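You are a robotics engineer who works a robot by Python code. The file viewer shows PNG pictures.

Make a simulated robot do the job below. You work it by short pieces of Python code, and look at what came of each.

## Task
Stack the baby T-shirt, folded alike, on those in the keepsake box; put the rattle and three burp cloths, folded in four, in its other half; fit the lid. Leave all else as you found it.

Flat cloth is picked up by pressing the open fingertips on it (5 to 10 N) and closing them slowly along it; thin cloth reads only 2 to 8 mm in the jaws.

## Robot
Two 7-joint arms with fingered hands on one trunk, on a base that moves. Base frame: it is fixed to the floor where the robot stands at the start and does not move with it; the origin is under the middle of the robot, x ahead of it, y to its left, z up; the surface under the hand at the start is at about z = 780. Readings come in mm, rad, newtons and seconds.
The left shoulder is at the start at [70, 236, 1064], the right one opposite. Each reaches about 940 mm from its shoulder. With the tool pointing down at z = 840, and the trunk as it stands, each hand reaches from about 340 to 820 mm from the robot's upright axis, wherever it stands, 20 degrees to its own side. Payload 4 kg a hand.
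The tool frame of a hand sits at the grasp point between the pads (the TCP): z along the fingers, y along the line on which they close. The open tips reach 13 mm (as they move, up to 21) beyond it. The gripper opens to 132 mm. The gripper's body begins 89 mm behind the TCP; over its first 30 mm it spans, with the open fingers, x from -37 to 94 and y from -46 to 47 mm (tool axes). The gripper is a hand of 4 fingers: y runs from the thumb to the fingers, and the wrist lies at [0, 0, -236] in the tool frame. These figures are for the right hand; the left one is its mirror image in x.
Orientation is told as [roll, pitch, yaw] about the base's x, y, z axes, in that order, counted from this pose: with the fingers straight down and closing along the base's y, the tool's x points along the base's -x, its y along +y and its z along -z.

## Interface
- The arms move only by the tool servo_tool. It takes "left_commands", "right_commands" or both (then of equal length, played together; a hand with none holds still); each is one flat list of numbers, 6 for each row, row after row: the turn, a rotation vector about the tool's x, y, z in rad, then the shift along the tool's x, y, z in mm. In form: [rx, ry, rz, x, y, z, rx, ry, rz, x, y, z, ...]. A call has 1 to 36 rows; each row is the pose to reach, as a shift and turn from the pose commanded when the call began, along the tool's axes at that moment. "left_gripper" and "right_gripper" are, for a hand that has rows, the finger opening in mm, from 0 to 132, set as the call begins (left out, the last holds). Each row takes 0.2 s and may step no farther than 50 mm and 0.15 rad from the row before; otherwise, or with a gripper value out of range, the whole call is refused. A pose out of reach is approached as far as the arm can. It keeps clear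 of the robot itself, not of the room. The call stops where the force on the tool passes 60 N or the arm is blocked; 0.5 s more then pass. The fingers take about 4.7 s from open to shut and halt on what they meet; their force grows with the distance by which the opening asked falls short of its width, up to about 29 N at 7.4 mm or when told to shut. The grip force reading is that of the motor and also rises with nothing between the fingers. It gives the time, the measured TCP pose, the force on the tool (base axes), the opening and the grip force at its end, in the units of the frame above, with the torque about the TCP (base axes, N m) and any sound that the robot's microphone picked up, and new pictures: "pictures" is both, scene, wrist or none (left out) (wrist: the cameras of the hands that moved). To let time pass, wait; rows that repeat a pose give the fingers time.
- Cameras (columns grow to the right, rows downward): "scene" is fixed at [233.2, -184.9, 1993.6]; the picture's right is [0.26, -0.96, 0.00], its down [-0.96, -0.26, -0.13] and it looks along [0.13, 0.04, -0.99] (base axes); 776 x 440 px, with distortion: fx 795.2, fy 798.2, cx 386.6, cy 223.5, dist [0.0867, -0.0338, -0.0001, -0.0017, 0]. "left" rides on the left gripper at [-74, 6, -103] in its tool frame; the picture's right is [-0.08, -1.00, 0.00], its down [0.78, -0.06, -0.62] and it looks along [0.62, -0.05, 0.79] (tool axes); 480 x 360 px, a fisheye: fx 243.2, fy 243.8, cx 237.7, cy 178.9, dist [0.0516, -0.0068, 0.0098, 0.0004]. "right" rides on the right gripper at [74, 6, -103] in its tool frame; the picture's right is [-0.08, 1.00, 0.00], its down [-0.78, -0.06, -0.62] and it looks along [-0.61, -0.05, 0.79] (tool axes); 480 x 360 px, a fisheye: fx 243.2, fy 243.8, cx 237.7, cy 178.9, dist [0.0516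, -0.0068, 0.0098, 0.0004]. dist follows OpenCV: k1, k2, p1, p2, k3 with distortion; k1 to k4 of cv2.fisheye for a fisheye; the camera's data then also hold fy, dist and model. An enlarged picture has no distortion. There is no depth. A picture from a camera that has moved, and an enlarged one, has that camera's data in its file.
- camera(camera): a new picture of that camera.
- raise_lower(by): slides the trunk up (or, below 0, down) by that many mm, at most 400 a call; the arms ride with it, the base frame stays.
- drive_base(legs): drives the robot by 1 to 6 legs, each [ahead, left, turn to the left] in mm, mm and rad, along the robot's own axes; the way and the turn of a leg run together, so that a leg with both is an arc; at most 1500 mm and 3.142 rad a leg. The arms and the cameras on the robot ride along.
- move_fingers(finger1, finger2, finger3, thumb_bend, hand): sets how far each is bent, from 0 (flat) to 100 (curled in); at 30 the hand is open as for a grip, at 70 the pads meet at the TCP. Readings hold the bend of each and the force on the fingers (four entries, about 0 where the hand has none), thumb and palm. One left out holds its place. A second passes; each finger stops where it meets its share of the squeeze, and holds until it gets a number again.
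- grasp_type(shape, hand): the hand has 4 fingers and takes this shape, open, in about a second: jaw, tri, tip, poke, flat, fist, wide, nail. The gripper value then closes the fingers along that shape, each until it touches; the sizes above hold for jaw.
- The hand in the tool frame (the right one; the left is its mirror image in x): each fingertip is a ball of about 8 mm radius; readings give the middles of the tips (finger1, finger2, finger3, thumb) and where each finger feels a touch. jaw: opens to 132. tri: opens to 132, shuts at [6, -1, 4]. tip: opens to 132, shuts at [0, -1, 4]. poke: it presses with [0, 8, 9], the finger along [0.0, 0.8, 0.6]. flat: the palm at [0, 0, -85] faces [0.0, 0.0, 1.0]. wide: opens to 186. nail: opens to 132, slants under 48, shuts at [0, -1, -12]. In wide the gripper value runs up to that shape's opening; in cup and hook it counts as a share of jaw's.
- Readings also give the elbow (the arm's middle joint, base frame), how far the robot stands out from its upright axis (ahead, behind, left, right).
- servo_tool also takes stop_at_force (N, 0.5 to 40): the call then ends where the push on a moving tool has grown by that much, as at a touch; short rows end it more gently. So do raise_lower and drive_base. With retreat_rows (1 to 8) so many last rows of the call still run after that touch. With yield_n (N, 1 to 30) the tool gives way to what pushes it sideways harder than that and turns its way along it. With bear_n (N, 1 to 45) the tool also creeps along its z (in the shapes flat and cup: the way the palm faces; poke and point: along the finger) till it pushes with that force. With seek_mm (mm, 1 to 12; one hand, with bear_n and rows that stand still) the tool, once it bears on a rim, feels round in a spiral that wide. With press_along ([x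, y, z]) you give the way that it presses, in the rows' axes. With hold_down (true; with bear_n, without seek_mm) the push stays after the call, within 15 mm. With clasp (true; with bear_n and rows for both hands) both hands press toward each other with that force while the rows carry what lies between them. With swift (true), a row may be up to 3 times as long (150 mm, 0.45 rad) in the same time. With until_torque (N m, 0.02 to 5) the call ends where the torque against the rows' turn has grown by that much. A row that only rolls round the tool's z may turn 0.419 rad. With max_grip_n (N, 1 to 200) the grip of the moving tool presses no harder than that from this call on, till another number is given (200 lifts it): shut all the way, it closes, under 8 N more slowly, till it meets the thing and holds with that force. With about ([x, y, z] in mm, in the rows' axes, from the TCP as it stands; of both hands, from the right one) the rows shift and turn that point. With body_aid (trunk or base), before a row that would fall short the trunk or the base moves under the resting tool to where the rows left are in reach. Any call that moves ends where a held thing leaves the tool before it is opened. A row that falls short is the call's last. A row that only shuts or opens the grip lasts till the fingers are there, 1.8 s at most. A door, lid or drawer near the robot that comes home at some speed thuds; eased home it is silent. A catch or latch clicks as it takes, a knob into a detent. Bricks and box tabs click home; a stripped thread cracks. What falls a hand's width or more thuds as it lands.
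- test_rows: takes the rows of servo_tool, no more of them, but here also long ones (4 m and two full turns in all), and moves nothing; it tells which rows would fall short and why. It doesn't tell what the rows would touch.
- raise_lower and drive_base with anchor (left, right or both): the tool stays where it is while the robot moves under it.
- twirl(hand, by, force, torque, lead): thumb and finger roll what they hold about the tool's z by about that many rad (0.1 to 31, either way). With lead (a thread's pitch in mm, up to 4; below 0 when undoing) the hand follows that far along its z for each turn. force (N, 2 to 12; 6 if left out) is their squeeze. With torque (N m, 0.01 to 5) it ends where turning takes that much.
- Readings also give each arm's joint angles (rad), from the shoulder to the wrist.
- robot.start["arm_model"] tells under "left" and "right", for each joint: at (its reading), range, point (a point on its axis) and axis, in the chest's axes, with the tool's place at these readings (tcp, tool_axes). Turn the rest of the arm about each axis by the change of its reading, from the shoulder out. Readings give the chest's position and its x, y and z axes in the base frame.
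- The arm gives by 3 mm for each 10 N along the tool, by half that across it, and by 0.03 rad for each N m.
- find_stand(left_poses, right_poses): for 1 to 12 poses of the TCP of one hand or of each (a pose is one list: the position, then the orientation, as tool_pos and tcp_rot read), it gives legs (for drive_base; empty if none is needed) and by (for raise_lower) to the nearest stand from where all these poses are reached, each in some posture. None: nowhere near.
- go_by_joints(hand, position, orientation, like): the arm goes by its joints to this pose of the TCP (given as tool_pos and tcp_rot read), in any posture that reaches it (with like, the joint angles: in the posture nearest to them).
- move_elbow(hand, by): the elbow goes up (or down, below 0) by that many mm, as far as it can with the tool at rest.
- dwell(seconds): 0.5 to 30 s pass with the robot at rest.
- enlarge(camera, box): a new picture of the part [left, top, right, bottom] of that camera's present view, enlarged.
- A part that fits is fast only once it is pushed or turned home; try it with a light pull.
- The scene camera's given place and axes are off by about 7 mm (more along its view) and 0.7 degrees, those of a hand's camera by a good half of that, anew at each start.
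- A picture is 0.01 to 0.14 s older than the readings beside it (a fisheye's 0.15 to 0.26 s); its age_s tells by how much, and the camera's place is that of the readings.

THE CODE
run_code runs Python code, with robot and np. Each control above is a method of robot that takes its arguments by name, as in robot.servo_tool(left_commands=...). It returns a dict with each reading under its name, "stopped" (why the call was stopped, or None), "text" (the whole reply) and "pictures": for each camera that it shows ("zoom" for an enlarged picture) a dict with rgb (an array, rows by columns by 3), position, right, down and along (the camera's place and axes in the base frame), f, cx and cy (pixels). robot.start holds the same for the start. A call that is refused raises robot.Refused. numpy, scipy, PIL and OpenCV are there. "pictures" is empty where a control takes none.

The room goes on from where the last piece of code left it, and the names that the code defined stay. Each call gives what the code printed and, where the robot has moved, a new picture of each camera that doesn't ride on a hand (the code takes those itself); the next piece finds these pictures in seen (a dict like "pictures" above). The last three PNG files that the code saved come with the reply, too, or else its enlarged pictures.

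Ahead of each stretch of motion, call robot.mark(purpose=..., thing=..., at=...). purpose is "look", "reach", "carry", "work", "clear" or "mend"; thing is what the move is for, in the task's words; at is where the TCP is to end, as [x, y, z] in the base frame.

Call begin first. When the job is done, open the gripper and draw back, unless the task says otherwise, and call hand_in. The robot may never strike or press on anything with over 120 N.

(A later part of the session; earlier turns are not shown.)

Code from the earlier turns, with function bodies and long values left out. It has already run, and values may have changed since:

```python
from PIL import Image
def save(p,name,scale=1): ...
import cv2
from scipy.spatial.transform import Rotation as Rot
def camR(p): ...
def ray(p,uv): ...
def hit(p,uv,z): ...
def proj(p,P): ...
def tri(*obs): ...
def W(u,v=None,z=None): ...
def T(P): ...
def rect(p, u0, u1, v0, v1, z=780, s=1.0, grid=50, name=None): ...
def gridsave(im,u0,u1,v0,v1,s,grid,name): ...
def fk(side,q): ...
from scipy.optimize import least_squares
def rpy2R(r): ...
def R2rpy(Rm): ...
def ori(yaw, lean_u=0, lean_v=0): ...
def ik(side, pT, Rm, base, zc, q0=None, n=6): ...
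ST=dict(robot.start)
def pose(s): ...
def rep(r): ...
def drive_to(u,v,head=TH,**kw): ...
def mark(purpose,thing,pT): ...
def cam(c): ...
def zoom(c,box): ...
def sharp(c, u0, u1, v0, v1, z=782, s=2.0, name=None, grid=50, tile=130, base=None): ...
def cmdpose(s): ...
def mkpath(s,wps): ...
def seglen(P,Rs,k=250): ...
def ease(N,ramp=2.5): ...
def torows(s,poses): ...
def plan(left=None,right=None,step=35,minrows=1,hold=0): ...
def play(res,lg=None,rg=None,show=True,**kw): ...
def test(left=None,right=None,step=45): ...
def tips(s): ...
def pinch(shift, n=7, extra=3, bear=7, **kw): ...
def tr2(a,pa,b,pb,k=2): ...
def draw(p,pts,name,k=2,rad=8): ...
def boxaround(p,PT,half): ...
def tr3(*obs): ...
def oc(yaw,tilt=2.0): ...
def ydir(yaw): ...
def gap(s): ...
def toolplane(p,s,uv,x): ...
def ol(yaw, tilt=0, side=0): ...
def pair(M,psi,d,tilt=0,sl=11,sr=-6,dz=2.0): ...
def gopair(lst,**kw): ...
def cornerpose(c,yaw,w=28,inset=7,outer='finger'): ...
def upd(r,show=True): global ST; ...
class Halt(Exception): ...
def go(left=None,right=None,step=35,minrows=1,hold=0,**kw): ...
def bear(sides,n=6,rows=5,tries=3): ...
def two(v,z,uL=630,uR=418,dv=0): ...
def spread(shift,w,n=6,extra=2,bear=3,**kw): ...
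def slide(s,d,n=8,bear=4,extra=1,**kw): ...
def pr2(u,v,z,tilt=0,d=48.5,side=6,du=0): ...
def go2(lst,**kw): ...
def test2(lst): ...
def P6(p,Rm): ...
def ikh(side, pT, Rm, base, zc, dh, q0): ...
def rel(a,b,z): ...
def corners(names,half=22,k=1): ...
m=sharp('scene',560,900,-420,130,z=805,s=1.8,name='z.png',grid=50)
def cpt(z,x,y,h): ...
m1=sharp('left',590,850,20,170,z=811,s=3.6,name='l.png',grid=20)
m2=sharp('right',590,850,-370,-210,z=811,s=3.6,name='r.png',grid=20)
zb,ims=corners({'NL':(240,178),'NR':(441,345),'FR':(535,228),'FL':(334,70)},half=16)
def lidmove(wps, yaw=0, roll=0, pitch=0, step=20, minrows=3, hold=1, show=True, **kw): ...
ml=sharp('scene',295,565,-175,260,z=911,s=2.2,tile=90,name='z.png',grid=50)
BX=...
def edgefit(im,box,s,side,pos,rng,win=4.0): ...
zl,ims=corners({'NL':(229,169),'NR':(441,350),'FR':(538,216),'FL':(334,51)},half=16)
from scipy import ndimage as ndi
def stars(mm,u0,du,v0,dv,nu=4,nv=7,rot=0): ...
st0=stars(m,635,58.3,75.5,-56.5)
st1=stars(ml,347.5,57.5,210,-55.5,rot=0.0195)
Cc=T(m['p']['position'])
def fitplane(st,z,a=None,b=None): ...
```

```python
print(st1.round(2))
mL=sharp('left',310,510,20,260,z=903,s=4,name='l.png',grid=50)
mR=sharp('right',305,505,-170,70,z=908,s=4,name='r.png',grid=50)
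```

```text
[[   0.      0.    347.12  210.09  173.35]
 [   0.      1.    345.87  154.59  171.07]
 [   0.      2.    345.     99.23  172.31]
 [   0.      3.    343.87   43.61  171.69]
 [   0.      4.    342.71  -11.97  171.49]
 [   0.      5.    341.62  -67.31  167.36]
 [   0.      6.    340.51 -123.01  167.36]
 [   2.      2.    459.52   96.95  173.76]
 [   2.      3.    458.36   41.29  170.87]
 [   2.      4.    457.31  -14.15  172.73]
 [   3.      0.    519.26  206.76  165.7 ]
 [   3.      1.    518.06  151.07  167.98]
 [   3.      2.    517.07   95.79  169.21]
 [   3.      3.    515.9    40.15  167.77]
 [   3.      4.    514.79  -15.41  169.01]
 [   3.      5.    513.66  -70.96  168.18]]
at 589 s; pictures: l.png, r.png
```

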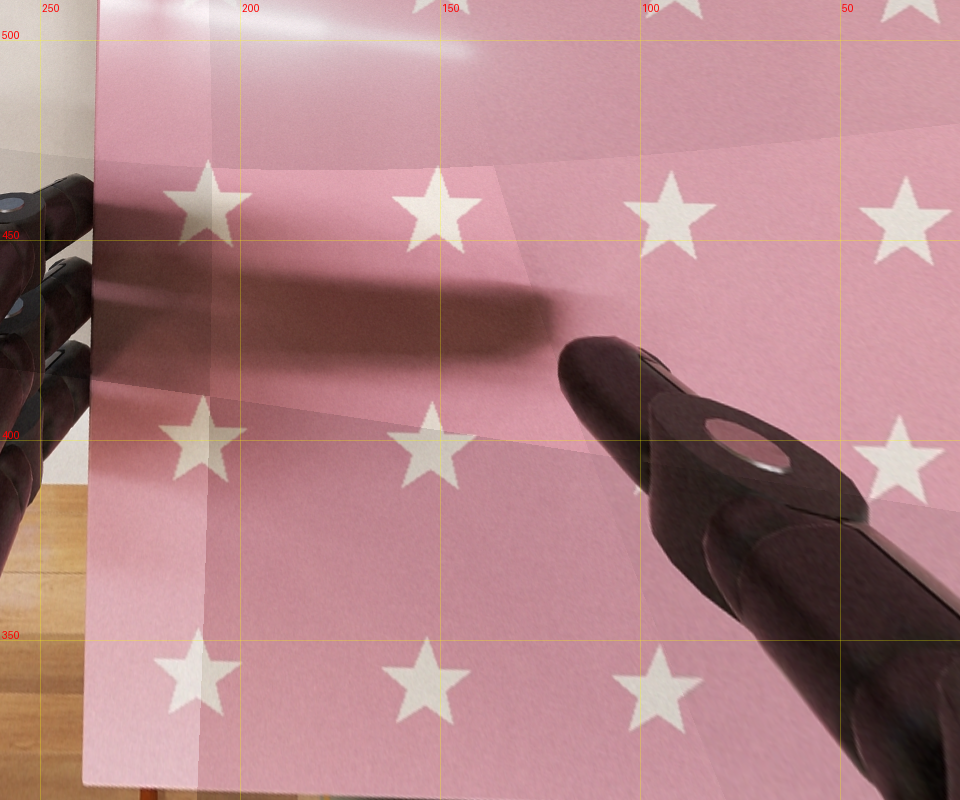

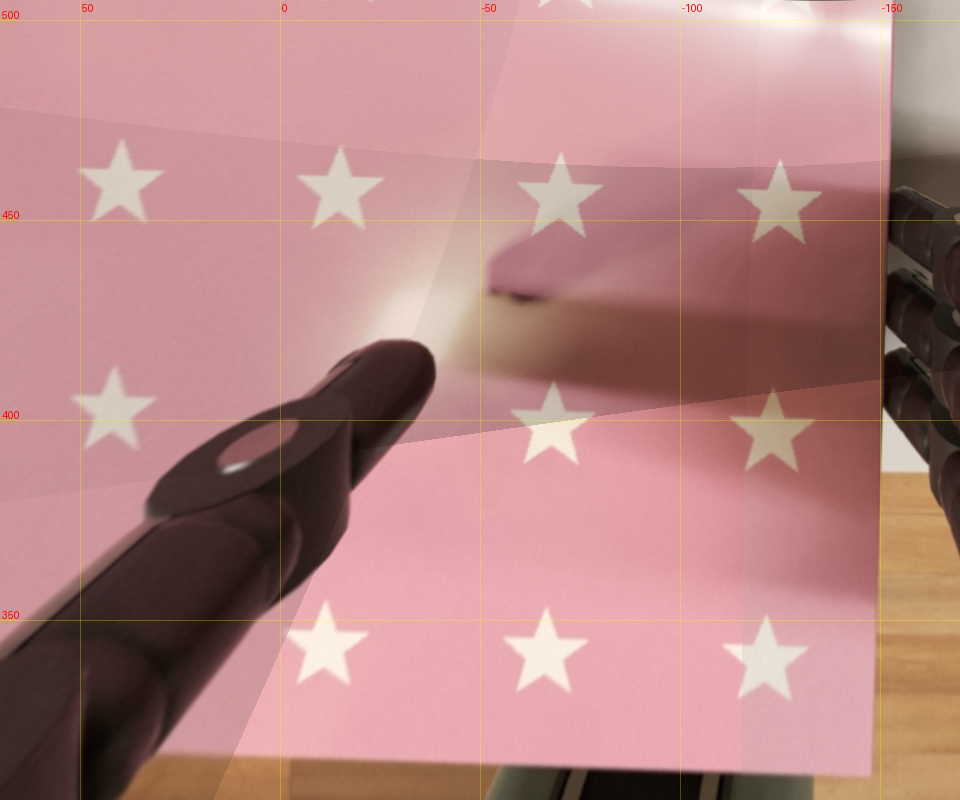

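```python
def stars_px(p,guess,z):
    # centroids of stars through a rectified patch around each guess
    out=[]
    for (i,j,u,v) in guess:
        for it in range(2):
            s=4; P=rect(p,u-17,u+17,v-17,v+17,z,s).astype(float)
            if (P.sum(2)<230).mean()>0.002: break
            g=cv2.GaussianBlur(P[...,1]-0.55*P[...,0]-0.45*P[...,2],(0,0),1.0); lo=np.percentile(g,40); hi=np.percentile(g,96)
            if hi-lo<7: break
            b=g>(lo+hi)/2; lab,n=ndi.label(b); k=1+np.argmax(ndi.sum(b,lab,range(1,n+1))); a=(lab==k).sum()/s/s
            if not 110<a<230: break
            cy,cx=ndi.center_of_mass(lab==k); u=u+17-(cy+.5)/s; v=v+17-(cx+.5)/s
        else: out.append((i,j,u,v,a))
    return np.array(out)
def fitp(p,st,z):
    C=T(p['position']); rays=np.c_[st[:,2]-C[0],st[:,3]-C[1],np.full(len(st),z-C[2])]; obs=rays/np.linalg.norm(rays,axis=1)[:,None]
    def f(x):
        Q=Rot.from_rotvec(x[:3]).as_matrix(); G=np.c_[(st[:,0]-1.5)*57.5,-(st[:,1]-3)*x[6],np.zeros(len(st))]@Q.T+x[3:6]-C
        return ((G/np.linalg.norm(G,axis=1)[:,None]-obs)*243).ravel()
    r=least_squares(f,np.r_[0,0,0,430 if z>850 else 720,42 if z>850 else -95,z,56])
    return len(st),np.degrees(r.x[:3]).round(2),r.x[3:6].round(1),'b/a %.4f'%(r.x[6]/57.5),np.sqrt((r.fun**2).mean()).round(3)
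g0=[(i,j,634+57.5*i,76-56.5*j) for i in range(4) for j in range(7)]
g1=[(i,j,344+57.5*i-1.1*j,210-56*j-1.1*i) for i in range(4) for j in range(7)]
print('L before',fitp(m1['p'],stars_px(m1['p'],[g for g in g0 if g[1]<5],809),809))
print('R before',fitp(m2['p'],stars_px(m2['p'],[g for g in g0 if g[1]>1],809),809))
print('L now',fitp(mL['p'],stars_px(mL['p'],[g for g in g1 if g[1]<5],905),905))
print('R now',fitp(mR['p'],stars_px(mR['p'],[g for g in g1 if g[1]>1],907),907))
print('S before',fitp(m['p'],stars_px(m['p'],g0,809),809))
print('S now',fitp(ml['p'],stars_px(ml['p'],g1,907),907))
```

```text
L before (11, array([ 0.23, -0.41,  0.08]), array([721.2, -92.3, 809. ]), 'b/a 0.9780', np.float64(0.05))
R before (14, array([ 0.48,  0.27, -0.55]), array([719.6, -95.9, 808.6]), 'b/a 0.9759', np.float64(0.101))
L now (11, array([-0.61, -0.33, -1.15]), array([427.6,  42.4, 907.2]), 'b/a 0.9689', np.float64(0.06))
R now (11, array([-0.12,  0.16, -1.73]), array([429.8,  44.1, 906.2]), 'b/a 0.9719', np.float64(0.119))
S before (27, array([ 0.15, -0.4 ,  0.04]), array([718.2, -93.7, 814.8]), 'b/a 0.9755', np.float64(0.014))
S now (14, array([ 0.07, -0.1 , -1.14]), array([430.6,  43. , 906.2]), 'b/a 0.9706', np.float64(0.028))
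at 589 s; pictures: none, as the robot has not moved
```

```python
mark('carry','lid',(429,42,908))
r=lidmove([(-1.4,-0.75,-8)],yaw=0.71,roll=0.2,minrows=6,hold=3,clasp=True,bear_n=5)
def lidpose(z):
    mm=sharp('scene',300,560,-165,250,z=z,s=3,tile=90)
    g=[(i,j,343+57.3*i-0.4*j,209-55.8*j-0.4*i) for i in range(4) for j in range(7)]
    st=stars_px(mm['p'],g,z); print(fitp(mm['p'],st,z))
    st2=stars(mm,344,57.3,209,-55.8,rot=0.007); print(fitp(mm['p'],st2,z))
    return mm
mm=lidpose(898)
S=cam('scene'); q=proj(S,np.array([W(316,238,898),W(313,-153,898),W(542,-155,898),W(545,236,898)]))
zl,ims=corners(dict(zip(['NL','NR','FR','FL'],q)),half=16)
Image.fromarray(np.vstack([np.hstack(ims[:2]),np.hstack(ims[2:])])).save('z.png')
```

```text
t 591.6 stopped None
  l [428.5 192.4 906.5] yaw -0.1 z [-0.   -0.25 -0.97] F [-0.1  5.8 -1.6] w 99.0 g 0.1 ff [1.3, 2.1, 2.4, 0.0, 0.1, 0.0] q [2.15, 1.09, -2.08, 2.35, -1.15, 0.27, -1.87]
  r [ 426.8 -108.8  911.8] yaw 179.9 z [-0.    0.26 -0.97] F [-0.  -5.1 -0.9] w 97.9 g 0.1 ff [3.2, 1.7, 0.8, 0.1, 0.0, 0.1] q [2.0, 0.73, -1.88, 2.33, -1.07, 0.2, -1.5]
  | left joints allow a turn about the tool's z of: [1.047, -4.887] | right joints allow a turn about the tool's z of: [4.538, -1.396] | stops so far: 1
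(17, array([ 0.18, -1.15, -0.47]), array([429.1,  42.9, 898.5]), 'b/a 0.9706', np.float64(0.046))
(19, array([ 0.02, -1.05, -0.53]), array([428.8,  42.1, 900.7]), 'b/a 0.9696', np.float64(0.019))
at 592 s; pictures: scene, z.png
```

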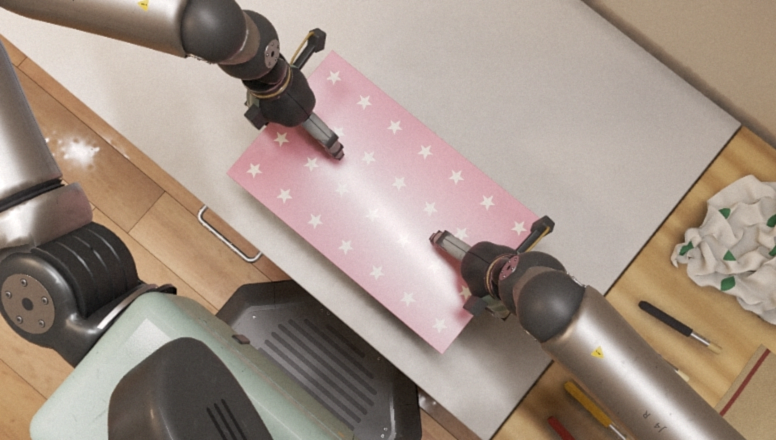

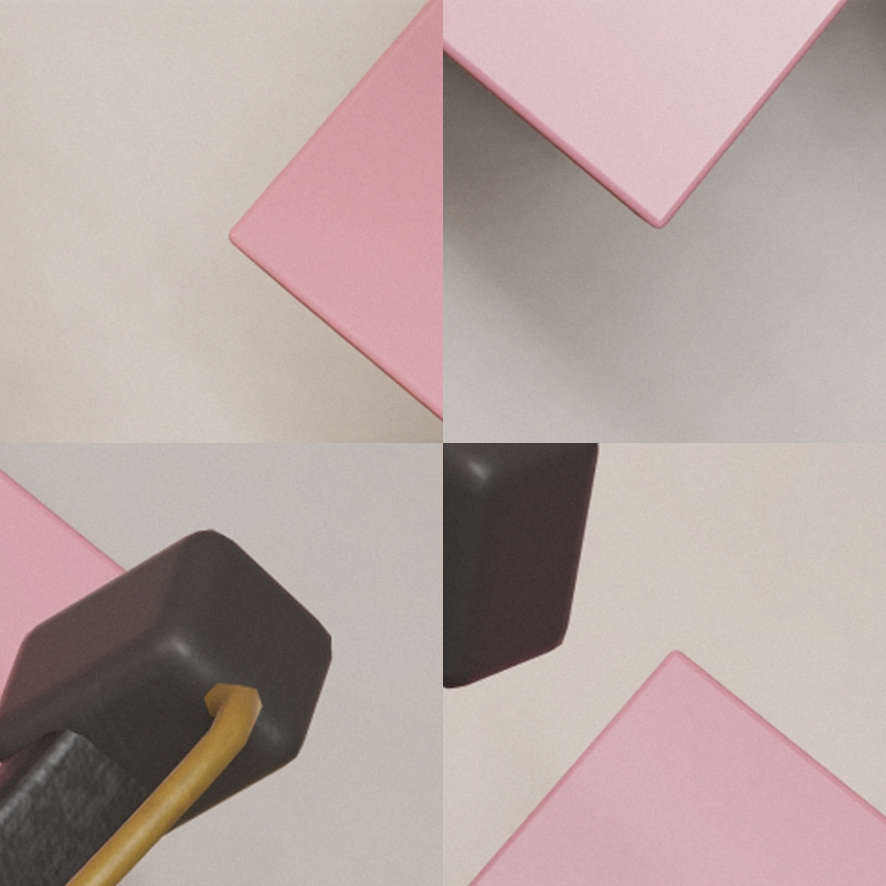

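```python
for h in (897,900,903):
    NL=cpt(zl['NL'],226,237,h-1.4); NR=cpt(zl['NR'],660-443,231,h-1.4); FL=cpt(zl['FL'],675-443,647-443,h+1.4)
    print(h,NL.round(1),NR.round(1),FL.round(1),'len',np.linalg.norm(NL-NR).round(2),'w',np.linalg.norm(NL-FL).round(2),'centre',((NR+FL)/2).round(2),'margins',(NL-BX['NL'])[:2].round(1),(NR-BX['NR'])[:2].round(1),(FL-BX['FL'])[:2].round(1))
L=cam('left'); Rr=cam('right')
g=[(i,j,343+57.3*i-0.4*j,209-55.8*j-0.4*i) for i in range(4) for j in range(7)]
print('L',fitp(L,stars_px(L,[x for x in g if x[1]<5],899),899)); print('R',fitp(Rr,stars_px(Rr,[x for x in g if x[1]>1],899),899))
print(tips('left'),tips('right'),ST['left_touch'],ST['right_touch'])
a=zoom('left',[90,80,220,300]); b=zoom('right',[260,80,390,300]); save(a,'l.png',2); save(b,'r.png',2)
```

```text
897 [315.7 238.6 895.6] [ 311.9 -152.2  895.6] [546.6 236.9 898.4] len 390.89 w 230.86 centre [429.25  42.32 897.  ] margins [-3.8  3.8] [-4.8 -1.8] [4.8 3.4]
900 [315.7 237.8 898.6] [ 311.9 -152.   898.6] [545.9 236.  901.4] len 389.83 w 230.22 centre [428.86  42.   900.  ] margins [-3.8  3. ] [-4.9 -1.6] [4.1 2.5]
903 [315.6 236.9 901.6] [ 311.8 -151.8  901.6] [545.1 235.2 904.4] len 388.76 w 229.59 centre [428.48  41.68 903.  ] margins [-3.9  2.1] [-4.9 -1.4] [3.4 1.7]
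L (10, array([-0.43, -0.93, -0.48]), array([426.1,  42.1, 900.1]), 'b/a 0.9707', np.float64(0.072))
R (11, array([-0.01, -0.58, -1.09]), array([428.5,  43.7, 898.9]), 'b/a 0.9730', np.float64(0.174))
[[451.54 246.56 887.57]
 [428.04 246.61 885.7 ]
 [405.14 247.73 887.48]
 [428.62 133.97 918.18]] [[ 449.33 -162.2   892.12]
 [ 426.03 -162.11  892.38]
 [ 404.13 -163.09  892.36]
 [ 426.49  -49.61  924.95]] [[-22.3, 51.0, 6.6], [0.3, 51.3, 6.8], [22.9, 51.5, 7.3], None] [[22.7, 50.4, 6.8], [-0.3, 51.2, 7.2], [-22.9, 50.2, 6.9], None]
at 592 s; pictures: l.png, r.png
```

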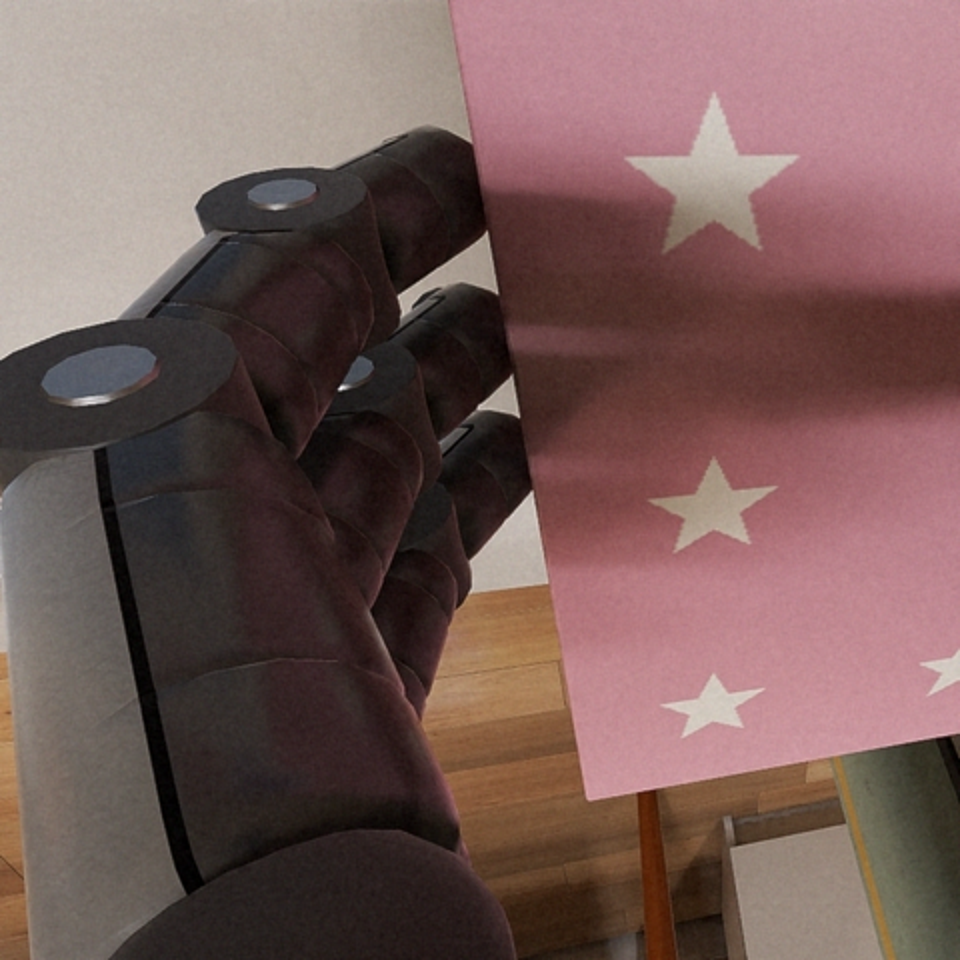

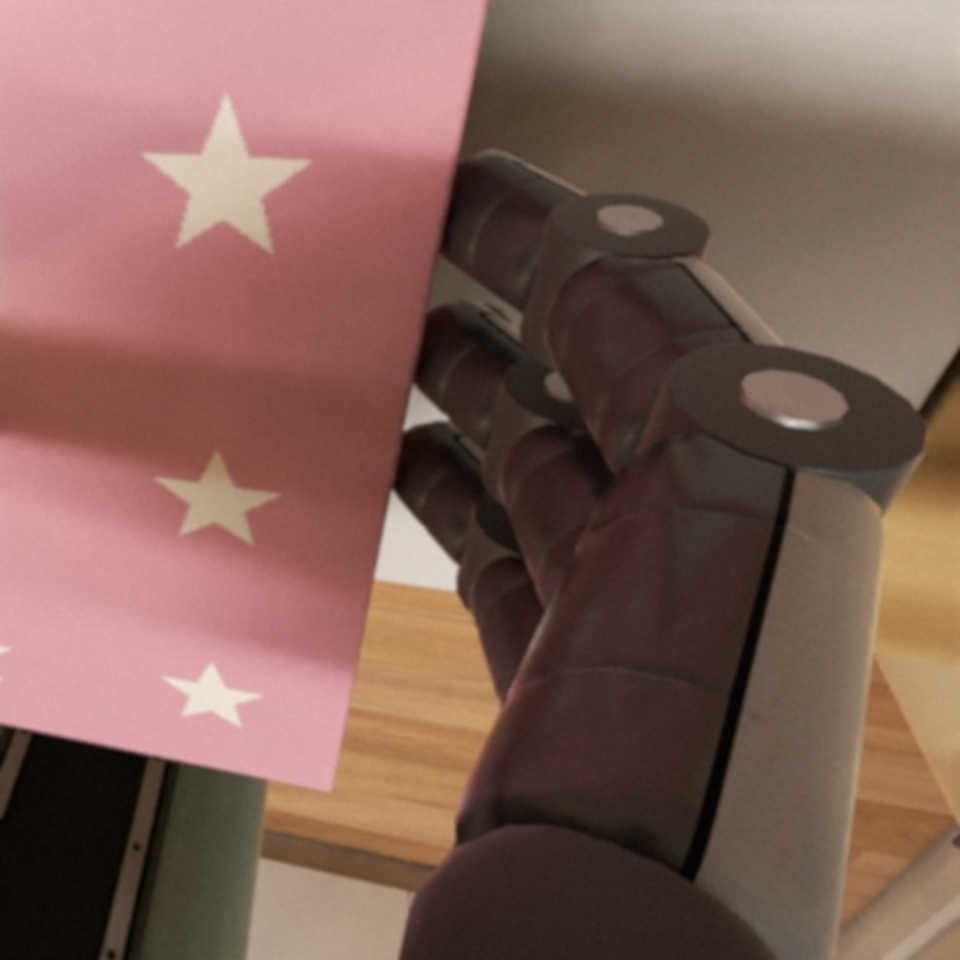

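```python
r=lidmove([(0.1,-0.55,-6)],yaw=0.08,pitch=0.65,minrows=4,hold=2,stop_at_force=3)
mm=lidpose(894)
def lidcorners(z):
    S=cam('scene'); q=proj(S,np.array([W(315,237,z),W(312,-152,z),W(542,-120,z),W(545,236,z)]))
    zl,ims=corners(dict(zip(['NL','NR','FR','FL'],q)),half=16)
    Image.fromarray(np.vstack([np.hstack(ims[:2]),np.hstack(ims[2:])])).save('z.png'); return zl
zl=lidcorners(894)
```

```text
t 593.0 stopped None
  l [428.4 191.2 900.7] yaw 0.4 z [-0.01 -0.25 -0.97] F [-0.4  5.1 -1.5] w 99.4 g 0.0 ff [1.1, 1.6, 2.2, 0.0, 0.0, 0.1] q [2.14, 1.08, -2.09, 2.35, -1.14, 0.26, -1.87]
  r [ 427.7 -108.5  905.3] yaw 179.9 z [-0.01  0.26 -0.97] F [ 0.2 -4.8 -1. ] w 100.1 g 0.0 ff [2.8, 1.5, 0.6, 0.0, 0.0, 0.0] q [1.98, 0.72, -1.88, 2.32, -1.07, 0.2, -1.52]
  | left joints allow a turn about the tool's z of: [1.047, -4.887] | right joints allow a turn about the tool's z of: [4.538, -1.396] | stops so far: 1
(14, array([ 0.37,  0.09, -0.32]), array([429.4,  41.9, 893.4]), 'b/a 0.9719', np.float64(0.033))
(16, array([ 0.2 , -0.01, -0.34]), array([429. ,  41.1, 895. ]), 'b/a 0.9700', np.float64(0.012))
at 593 s; pictures: scene, z.png
```

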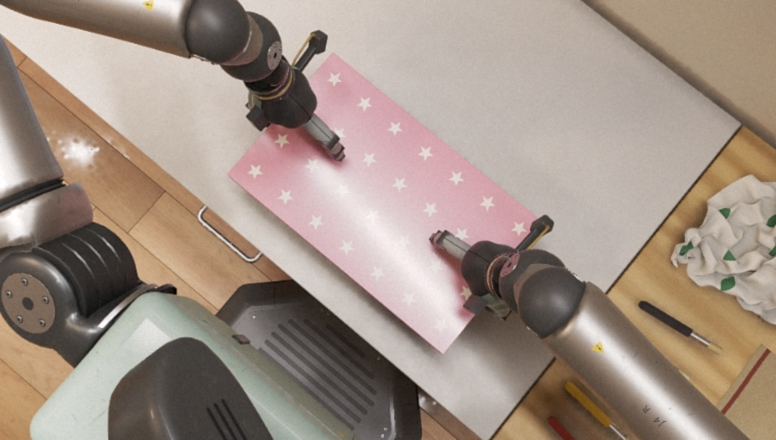

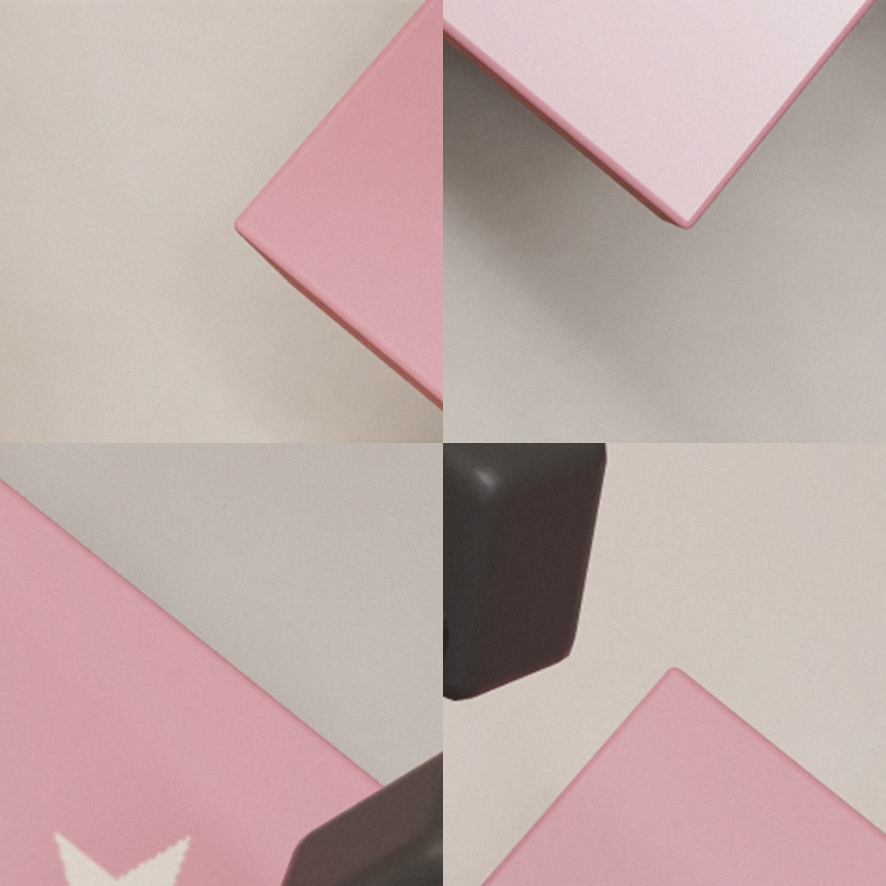

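```python
mark('work','lid',(429,42,870))
r=lidmove([(0.1,0.3,-3),(0.1,0.3,-34)],yaw=-0.04,step=3,hold=1,stop_at_force=3)
print(tips('left'),tips('right'))
mm=lidpose(895-(900.7-T(pose('left')[0])[2]))
```

```text
t 595.6 stopped stopped in row 10 (left hand): the force on the tool changed by as much as was asked; the commanded pose now lies on the row's line, as far along as the tool got
  l [429.1 192.7 876.5] yaw 0.5 z [-0.01 -0.25 -0.97] F [-0.2  5.9 -0.9] w 99.7 g 0.1 ff [1.3, 1.8, 2.8, 0.1, 0.0, 0.0] q [2.07, 1.08, -2.1, 2.34, -1.11, 0.2, -1.89]
  r [ 427.6 -108.8  881.7] yaw 179.9 z [-0.01  0.26 -0.97] F [ 0.1 -5.8 -1.3] w 100.1 g 0.0 ff [3.2, 1.8, 0.8, 0.0, 0.1, 0.0] q [1.93, 0.71, -1.91, 2.31, -1.05, 0.14, -1.54]
  | left joints allow a turn about the tool's z of: [1.047, -4.887] | right joints allow a turn about the tool's z of: [4.538, -1.396] | stops so far: 1 | stopped in row 10 (left hand): the force on the tool changed by as much as was asked; the commanded pose now lies on the row's line, as far along as the tool got
[[451.63 247.06 857.52]
 [427.72 248.1  857.12]
 [405.23 247.9  857.86]
 [429.77 134.22 888.  ]] [[ 450.   -163.6   862.08]
 [ 427.01 -163.77  862.42]
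 [ 404.8  -163.18  862.24]
 [ 428.13  -51.3   893.98]]
(14, array([ 0.32, -0.47, -0.4 ]), array([429.8,  42.5, 869.8]), 'b/a 0.9774', np.float64(0.029))
(17, array([ 0.31, -0.15, -0.43]), array([429.5,  41.7, 872.2]), 'b/a 0.9749', np.float64(0.012))
at 596 s; pictures: scene, 1679_zoom.png, 1680_zoom.png, 1681_zoom.png
```

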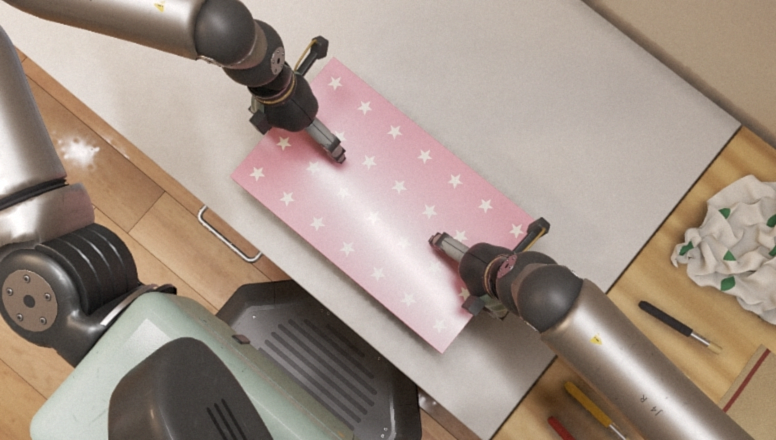

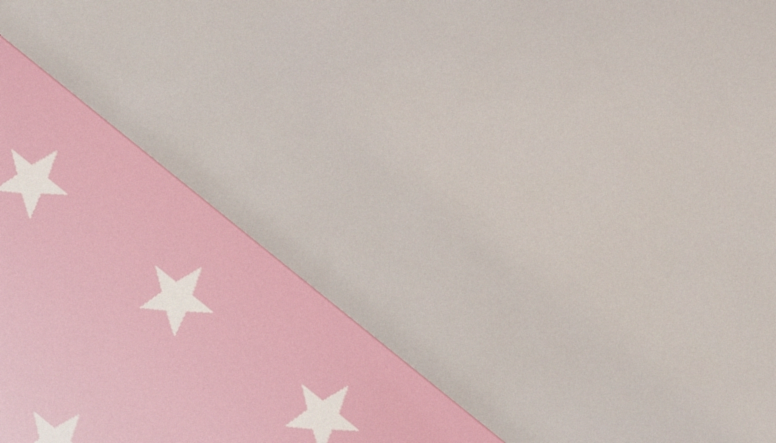

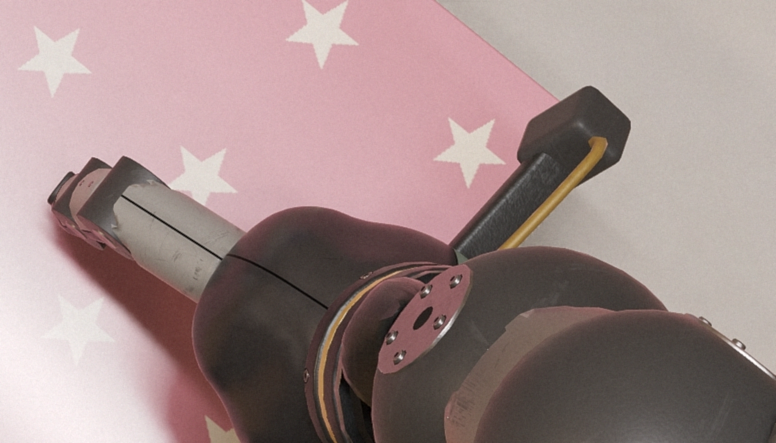

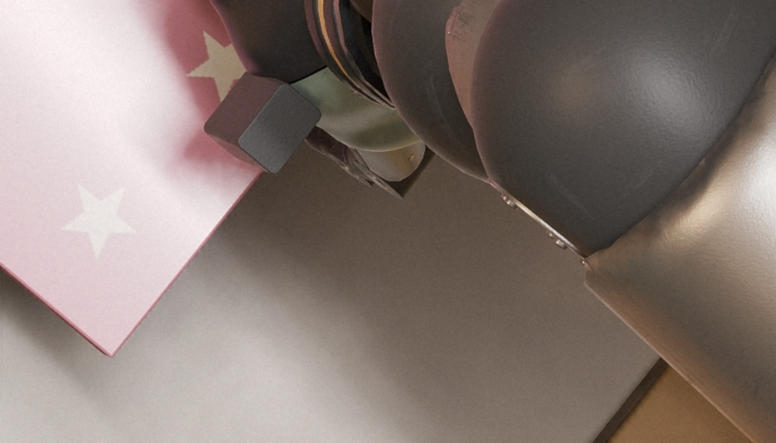

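```python
r=lidmove([(0,0,-7)],step=1.5,hold=3,stop_at_force=7)
print(ST.get('left_mean force'),ST.get('right_mean force'))
mm=lidpose(867)
save(mm['im'],'z.png')
```

```text
t 598.1 stopped None
  l [429.2 192.5 870.7] yaw 0.5 z [-0.01 -0.25 -0.97] F [-0.4  7.7  1.7] w 99.4 g 0.1 ff [1.5, 2.3, 3.5, 0.0, 0.0, 0.0] q [2.06, 1.07, -2.11, 2.33, -1.11, 0.18, -1.9]
  r [ 427.4 -108.8  875.5] yaw 180.0 z [-0.01  0.25 -0.97] F [ 0.1 -6.7  2. ] w 100.1 g 0.1 ff [3.6, 2.1, 1.3, 0.1, 0.1, 0.0] q [1.92, 0.71, -1.92, 2.31, -1.05, 0.12, -1.54]
  | left joints allow a turn about the tool's z of: [1.047, -4.887] | right joints allow a turn about the tool's z of: [4.538, -1.396] | stops so far: 1
[2.62, 7.16, 1.68] [-2.52, -6.23, 2.13]
(15, array([ 0.51, -0.23, -0.43]), array([429.7,  42.3, 870.1]), 'b/a 0.9761', np.float64(0.031))
(17, array([ 0.33, -0.26, -0.49]), array([429.5,  41.6, 871.3]), 'b/a 0.9754', np.float64(0.012))
at 598 s; pictures: scene, z.png
```

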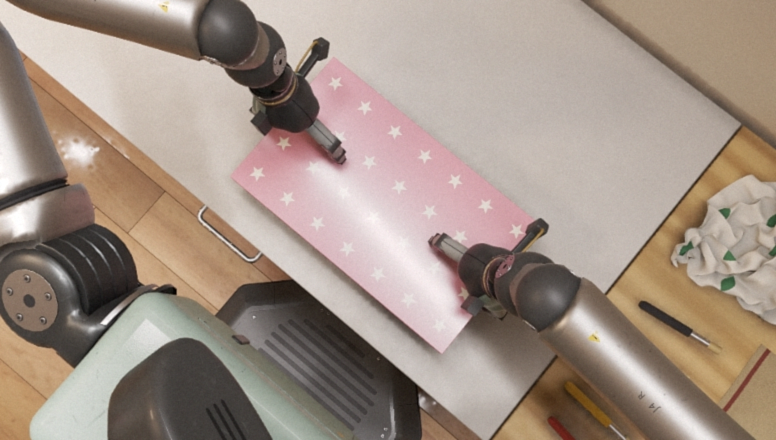

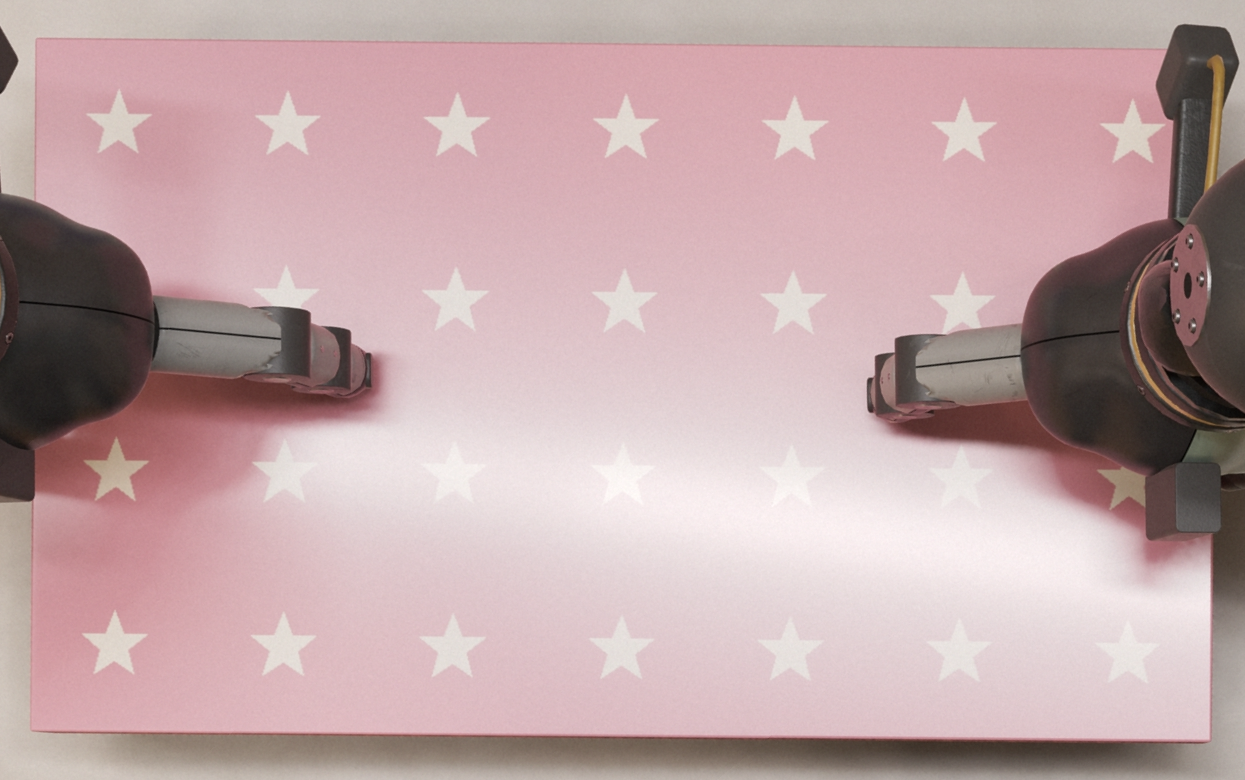

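```python
def vheight(z,pt,pb,ztop=861):
    A=cpt(z,pt[0],pt[1],ztop); hs=np.arange(760,860,0.25); e=[np.linalg.norm((cpt(z,pb[0],pb[1],h)-A)[:2]) for h in hs]; k=np.argmin(e); return ztop-hs[k],round(e[k],2)
print('inner FL',vheight(zb['FL'],(672-443,606-443),(716-443,826-443)))
print('inner FR',vheight(zb['FR'],(247,686-443),(118,770-443)))
print('inner NL',vheight(zb['NL'],(193,213),(331,329)))
print(tips('left'),tips('right'))
```

```text
inner FL (np.float64(77.0), np.float64(0.05))
inner FR (np.float64(76.5), np.float64(0.32))
inner NL (np.float64(75.5), np.float64(2.04))
[[451.66 246.93 851.82]
 [427.75 247.98 851.49]
 [405.26 247.78 852.3 ]
 [429.88 134.   882.03]] [[ 449.83 -163.11  854.4 ]
 [ 426.84 -163.86  856.5 ]
 [ 404.64 -163.27  856.24]
 [ 427.37  -50.41  887.92]]
at 598 s; pictures: none, as the robot has not moved
```

```python
def both(dl,dr,n=6,hold=0,show=True,**kw):
    a={}; e=ease(n)
    for s,d in (('left',dl),('right',dr)):
        p,Rm=pose(s); x=Rm.T@W(*d); rows=[]
        for i in list(range(n))+[n-1]*hold: rows+=[0,0,0]+[float(round(k*e[i],4)) for k in x]
        a[s+'_commands']=rows
    return upd(robot.servo_tool(**a,**kw),show)
mark('work','lid',(429,42,860))
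both((0,6,0),(0,-6,0),n=3)
r=both((0,0,-22),(0,0,-24),n=14,hold=1,stop_at_force=20)
print(tips('left'),tips('right'),ST['left_touch'],ST['right_touch'])
mm=lidpose(867); save(mm['im'],'z.png')
```

```text
t 599.2 stopped None
  l [429.1 196.1 870.5] yaw 0.4 z [-0.01 -0.25 -0.97] F [ 0.2  2.1 -0.3] w 98.1 g 0.2 ff [0.0, 0.5, 1.3, 0.0, 0.0, 0.1] q [2.06, 1.09, -2.11, 2.33, -1.11, 0.19, -1.92]
  r [ 427.9 -112.8  875. ] yaw 179.9 z [-0.01  0.26 -0.97] F [-0.1 -1.8  0.3] w 97.5 g 0.0 ff [1.6, 0.6, 0.1, 0.0, 0.1, 0.0] q [1.91, 0.73, -1.92, 2.31, -1.05, 0.12, -1.56]
  | left joints allow a turn about the tool's z of: [1.047, -4.887] | right joints allow a turn about the tool's z of: [4.538, -1.396] | stops so far: 1
t 602.4 stopped stopped in row 14 (left hand): the force on the tool changed by as much as was asked; the commanded pose now lies on the row's line, as far along as the tool got
  l [431.1 196.3 859.1] yaw 0.3 z [-0.   -0.3  -0.95] F [-0.2  0.1  4.1] w 99.9 g 0.0 ff [0.1, 0.0, 0.0, 0.1, 4.8, 0.0] q [2.02, 1.13, -2.12, 2.31, -1.06, 0.17, -1.98]
  r [ 429.  -112.6  863. ] yaw -180.0 z [-0.01  0.29 -0.96] F [-0.3 -0.   5.7] w 100.3 g 0.1 ff [0.1, 0.0, 0.1, 0.0, 6.2, 0.0] q [1.87, 0.76, -1.93, 2.3, -1.02, 0.08, -1.61]
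  | left joints allow a turn about the tool's z of: [1.047, -4.887] | right joints allow a turn about the tool's z of: [4.538, -1.396] | stops so far: 1 | stopped in row 14 (left hand): the force on the tool changed by as much as was asked; the commanded pose now lies on the row's line, as far along as the tool got
[[454.06 250.51 836.45]
 [430.97 250.29 836.75]
 [407.96 250.8  837.02]
 [430.78 138.1  873.99]] [[ 452.49 -166.89  840.73]
 [ 429.39 -166.66  841.65]
 [ 406.19 -166.4   841.44]
 [ 429.33  -54.43  876.11]] [None, None, None, [0.0, -57.9, 11.0]] [None, None, None, [-0.3, -57.7, 11.1]]
(14, array([ 0.54, -0.1 , -0.41]), array([430.2,  41.9, 869.9]), 'b/a 0.9757', np.float64(0.036))
(18, array([ 0.27, -0.23, -0.47]), array([429.9,  41.2, 871.2]), 'b/a 0.9754', np.float64(0.012))
at 602 s; pictures: scene, z.png
```

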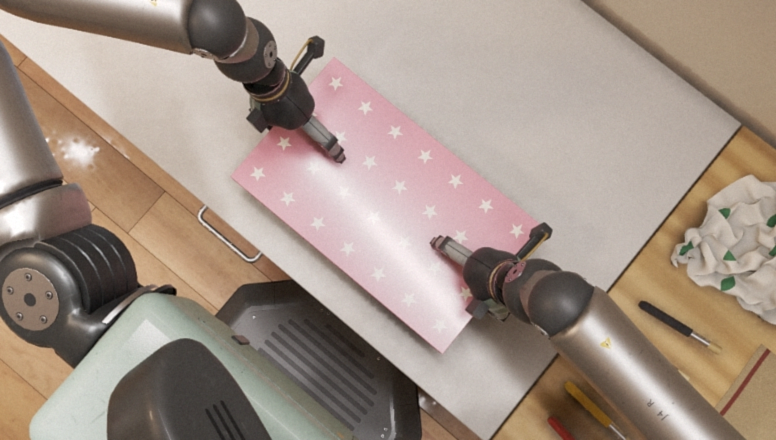

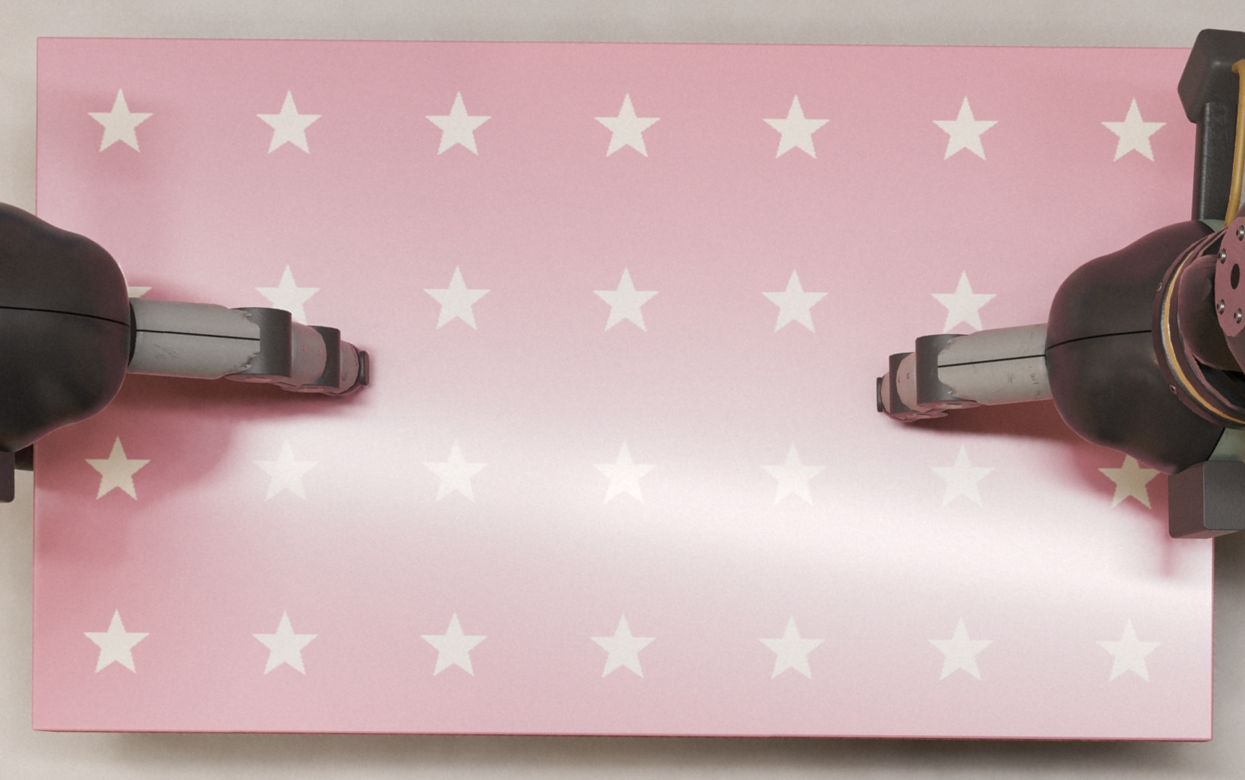

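```python
print(pose('left')); print(pose('right'))
print(tips('left')); print(tips('right'))
pl=cam('left'); pr=cam('right'); ps=cam('scene')
save(pl,'l.png',2); save(pr,'r.png',2); save(ps,'s.png',2)
```

```text
(array([473.7,   4. , 859.1]), array([[-0.92,  0.38, -0.12],
       [ 0.4 ,  0.87, -0.28],
       [ 0.  , -0.3 , -0.95]]))
(array([ 346.1, -277.4,  863. ]), array([[ 0.91, -0.39,  0.11],
       [-0.4 , -0.87,  0.27],
       [-0.01, -0.29, -0.96]]))
[[454.06 250.51 836.45]
 [430.97 250.29 836.75]
 [407.96 250.8  837.02]
 [430.78 138.1  873.99]]
[[ 452.49 -166.89  840.73]
 [ 429.39 -166.66  841.65]
 [ 406.19 -166.4   841.44]
 [ 429.33  -54.43  876.11]]
at 602 s; pictures: l.png, r.png, s.png
```

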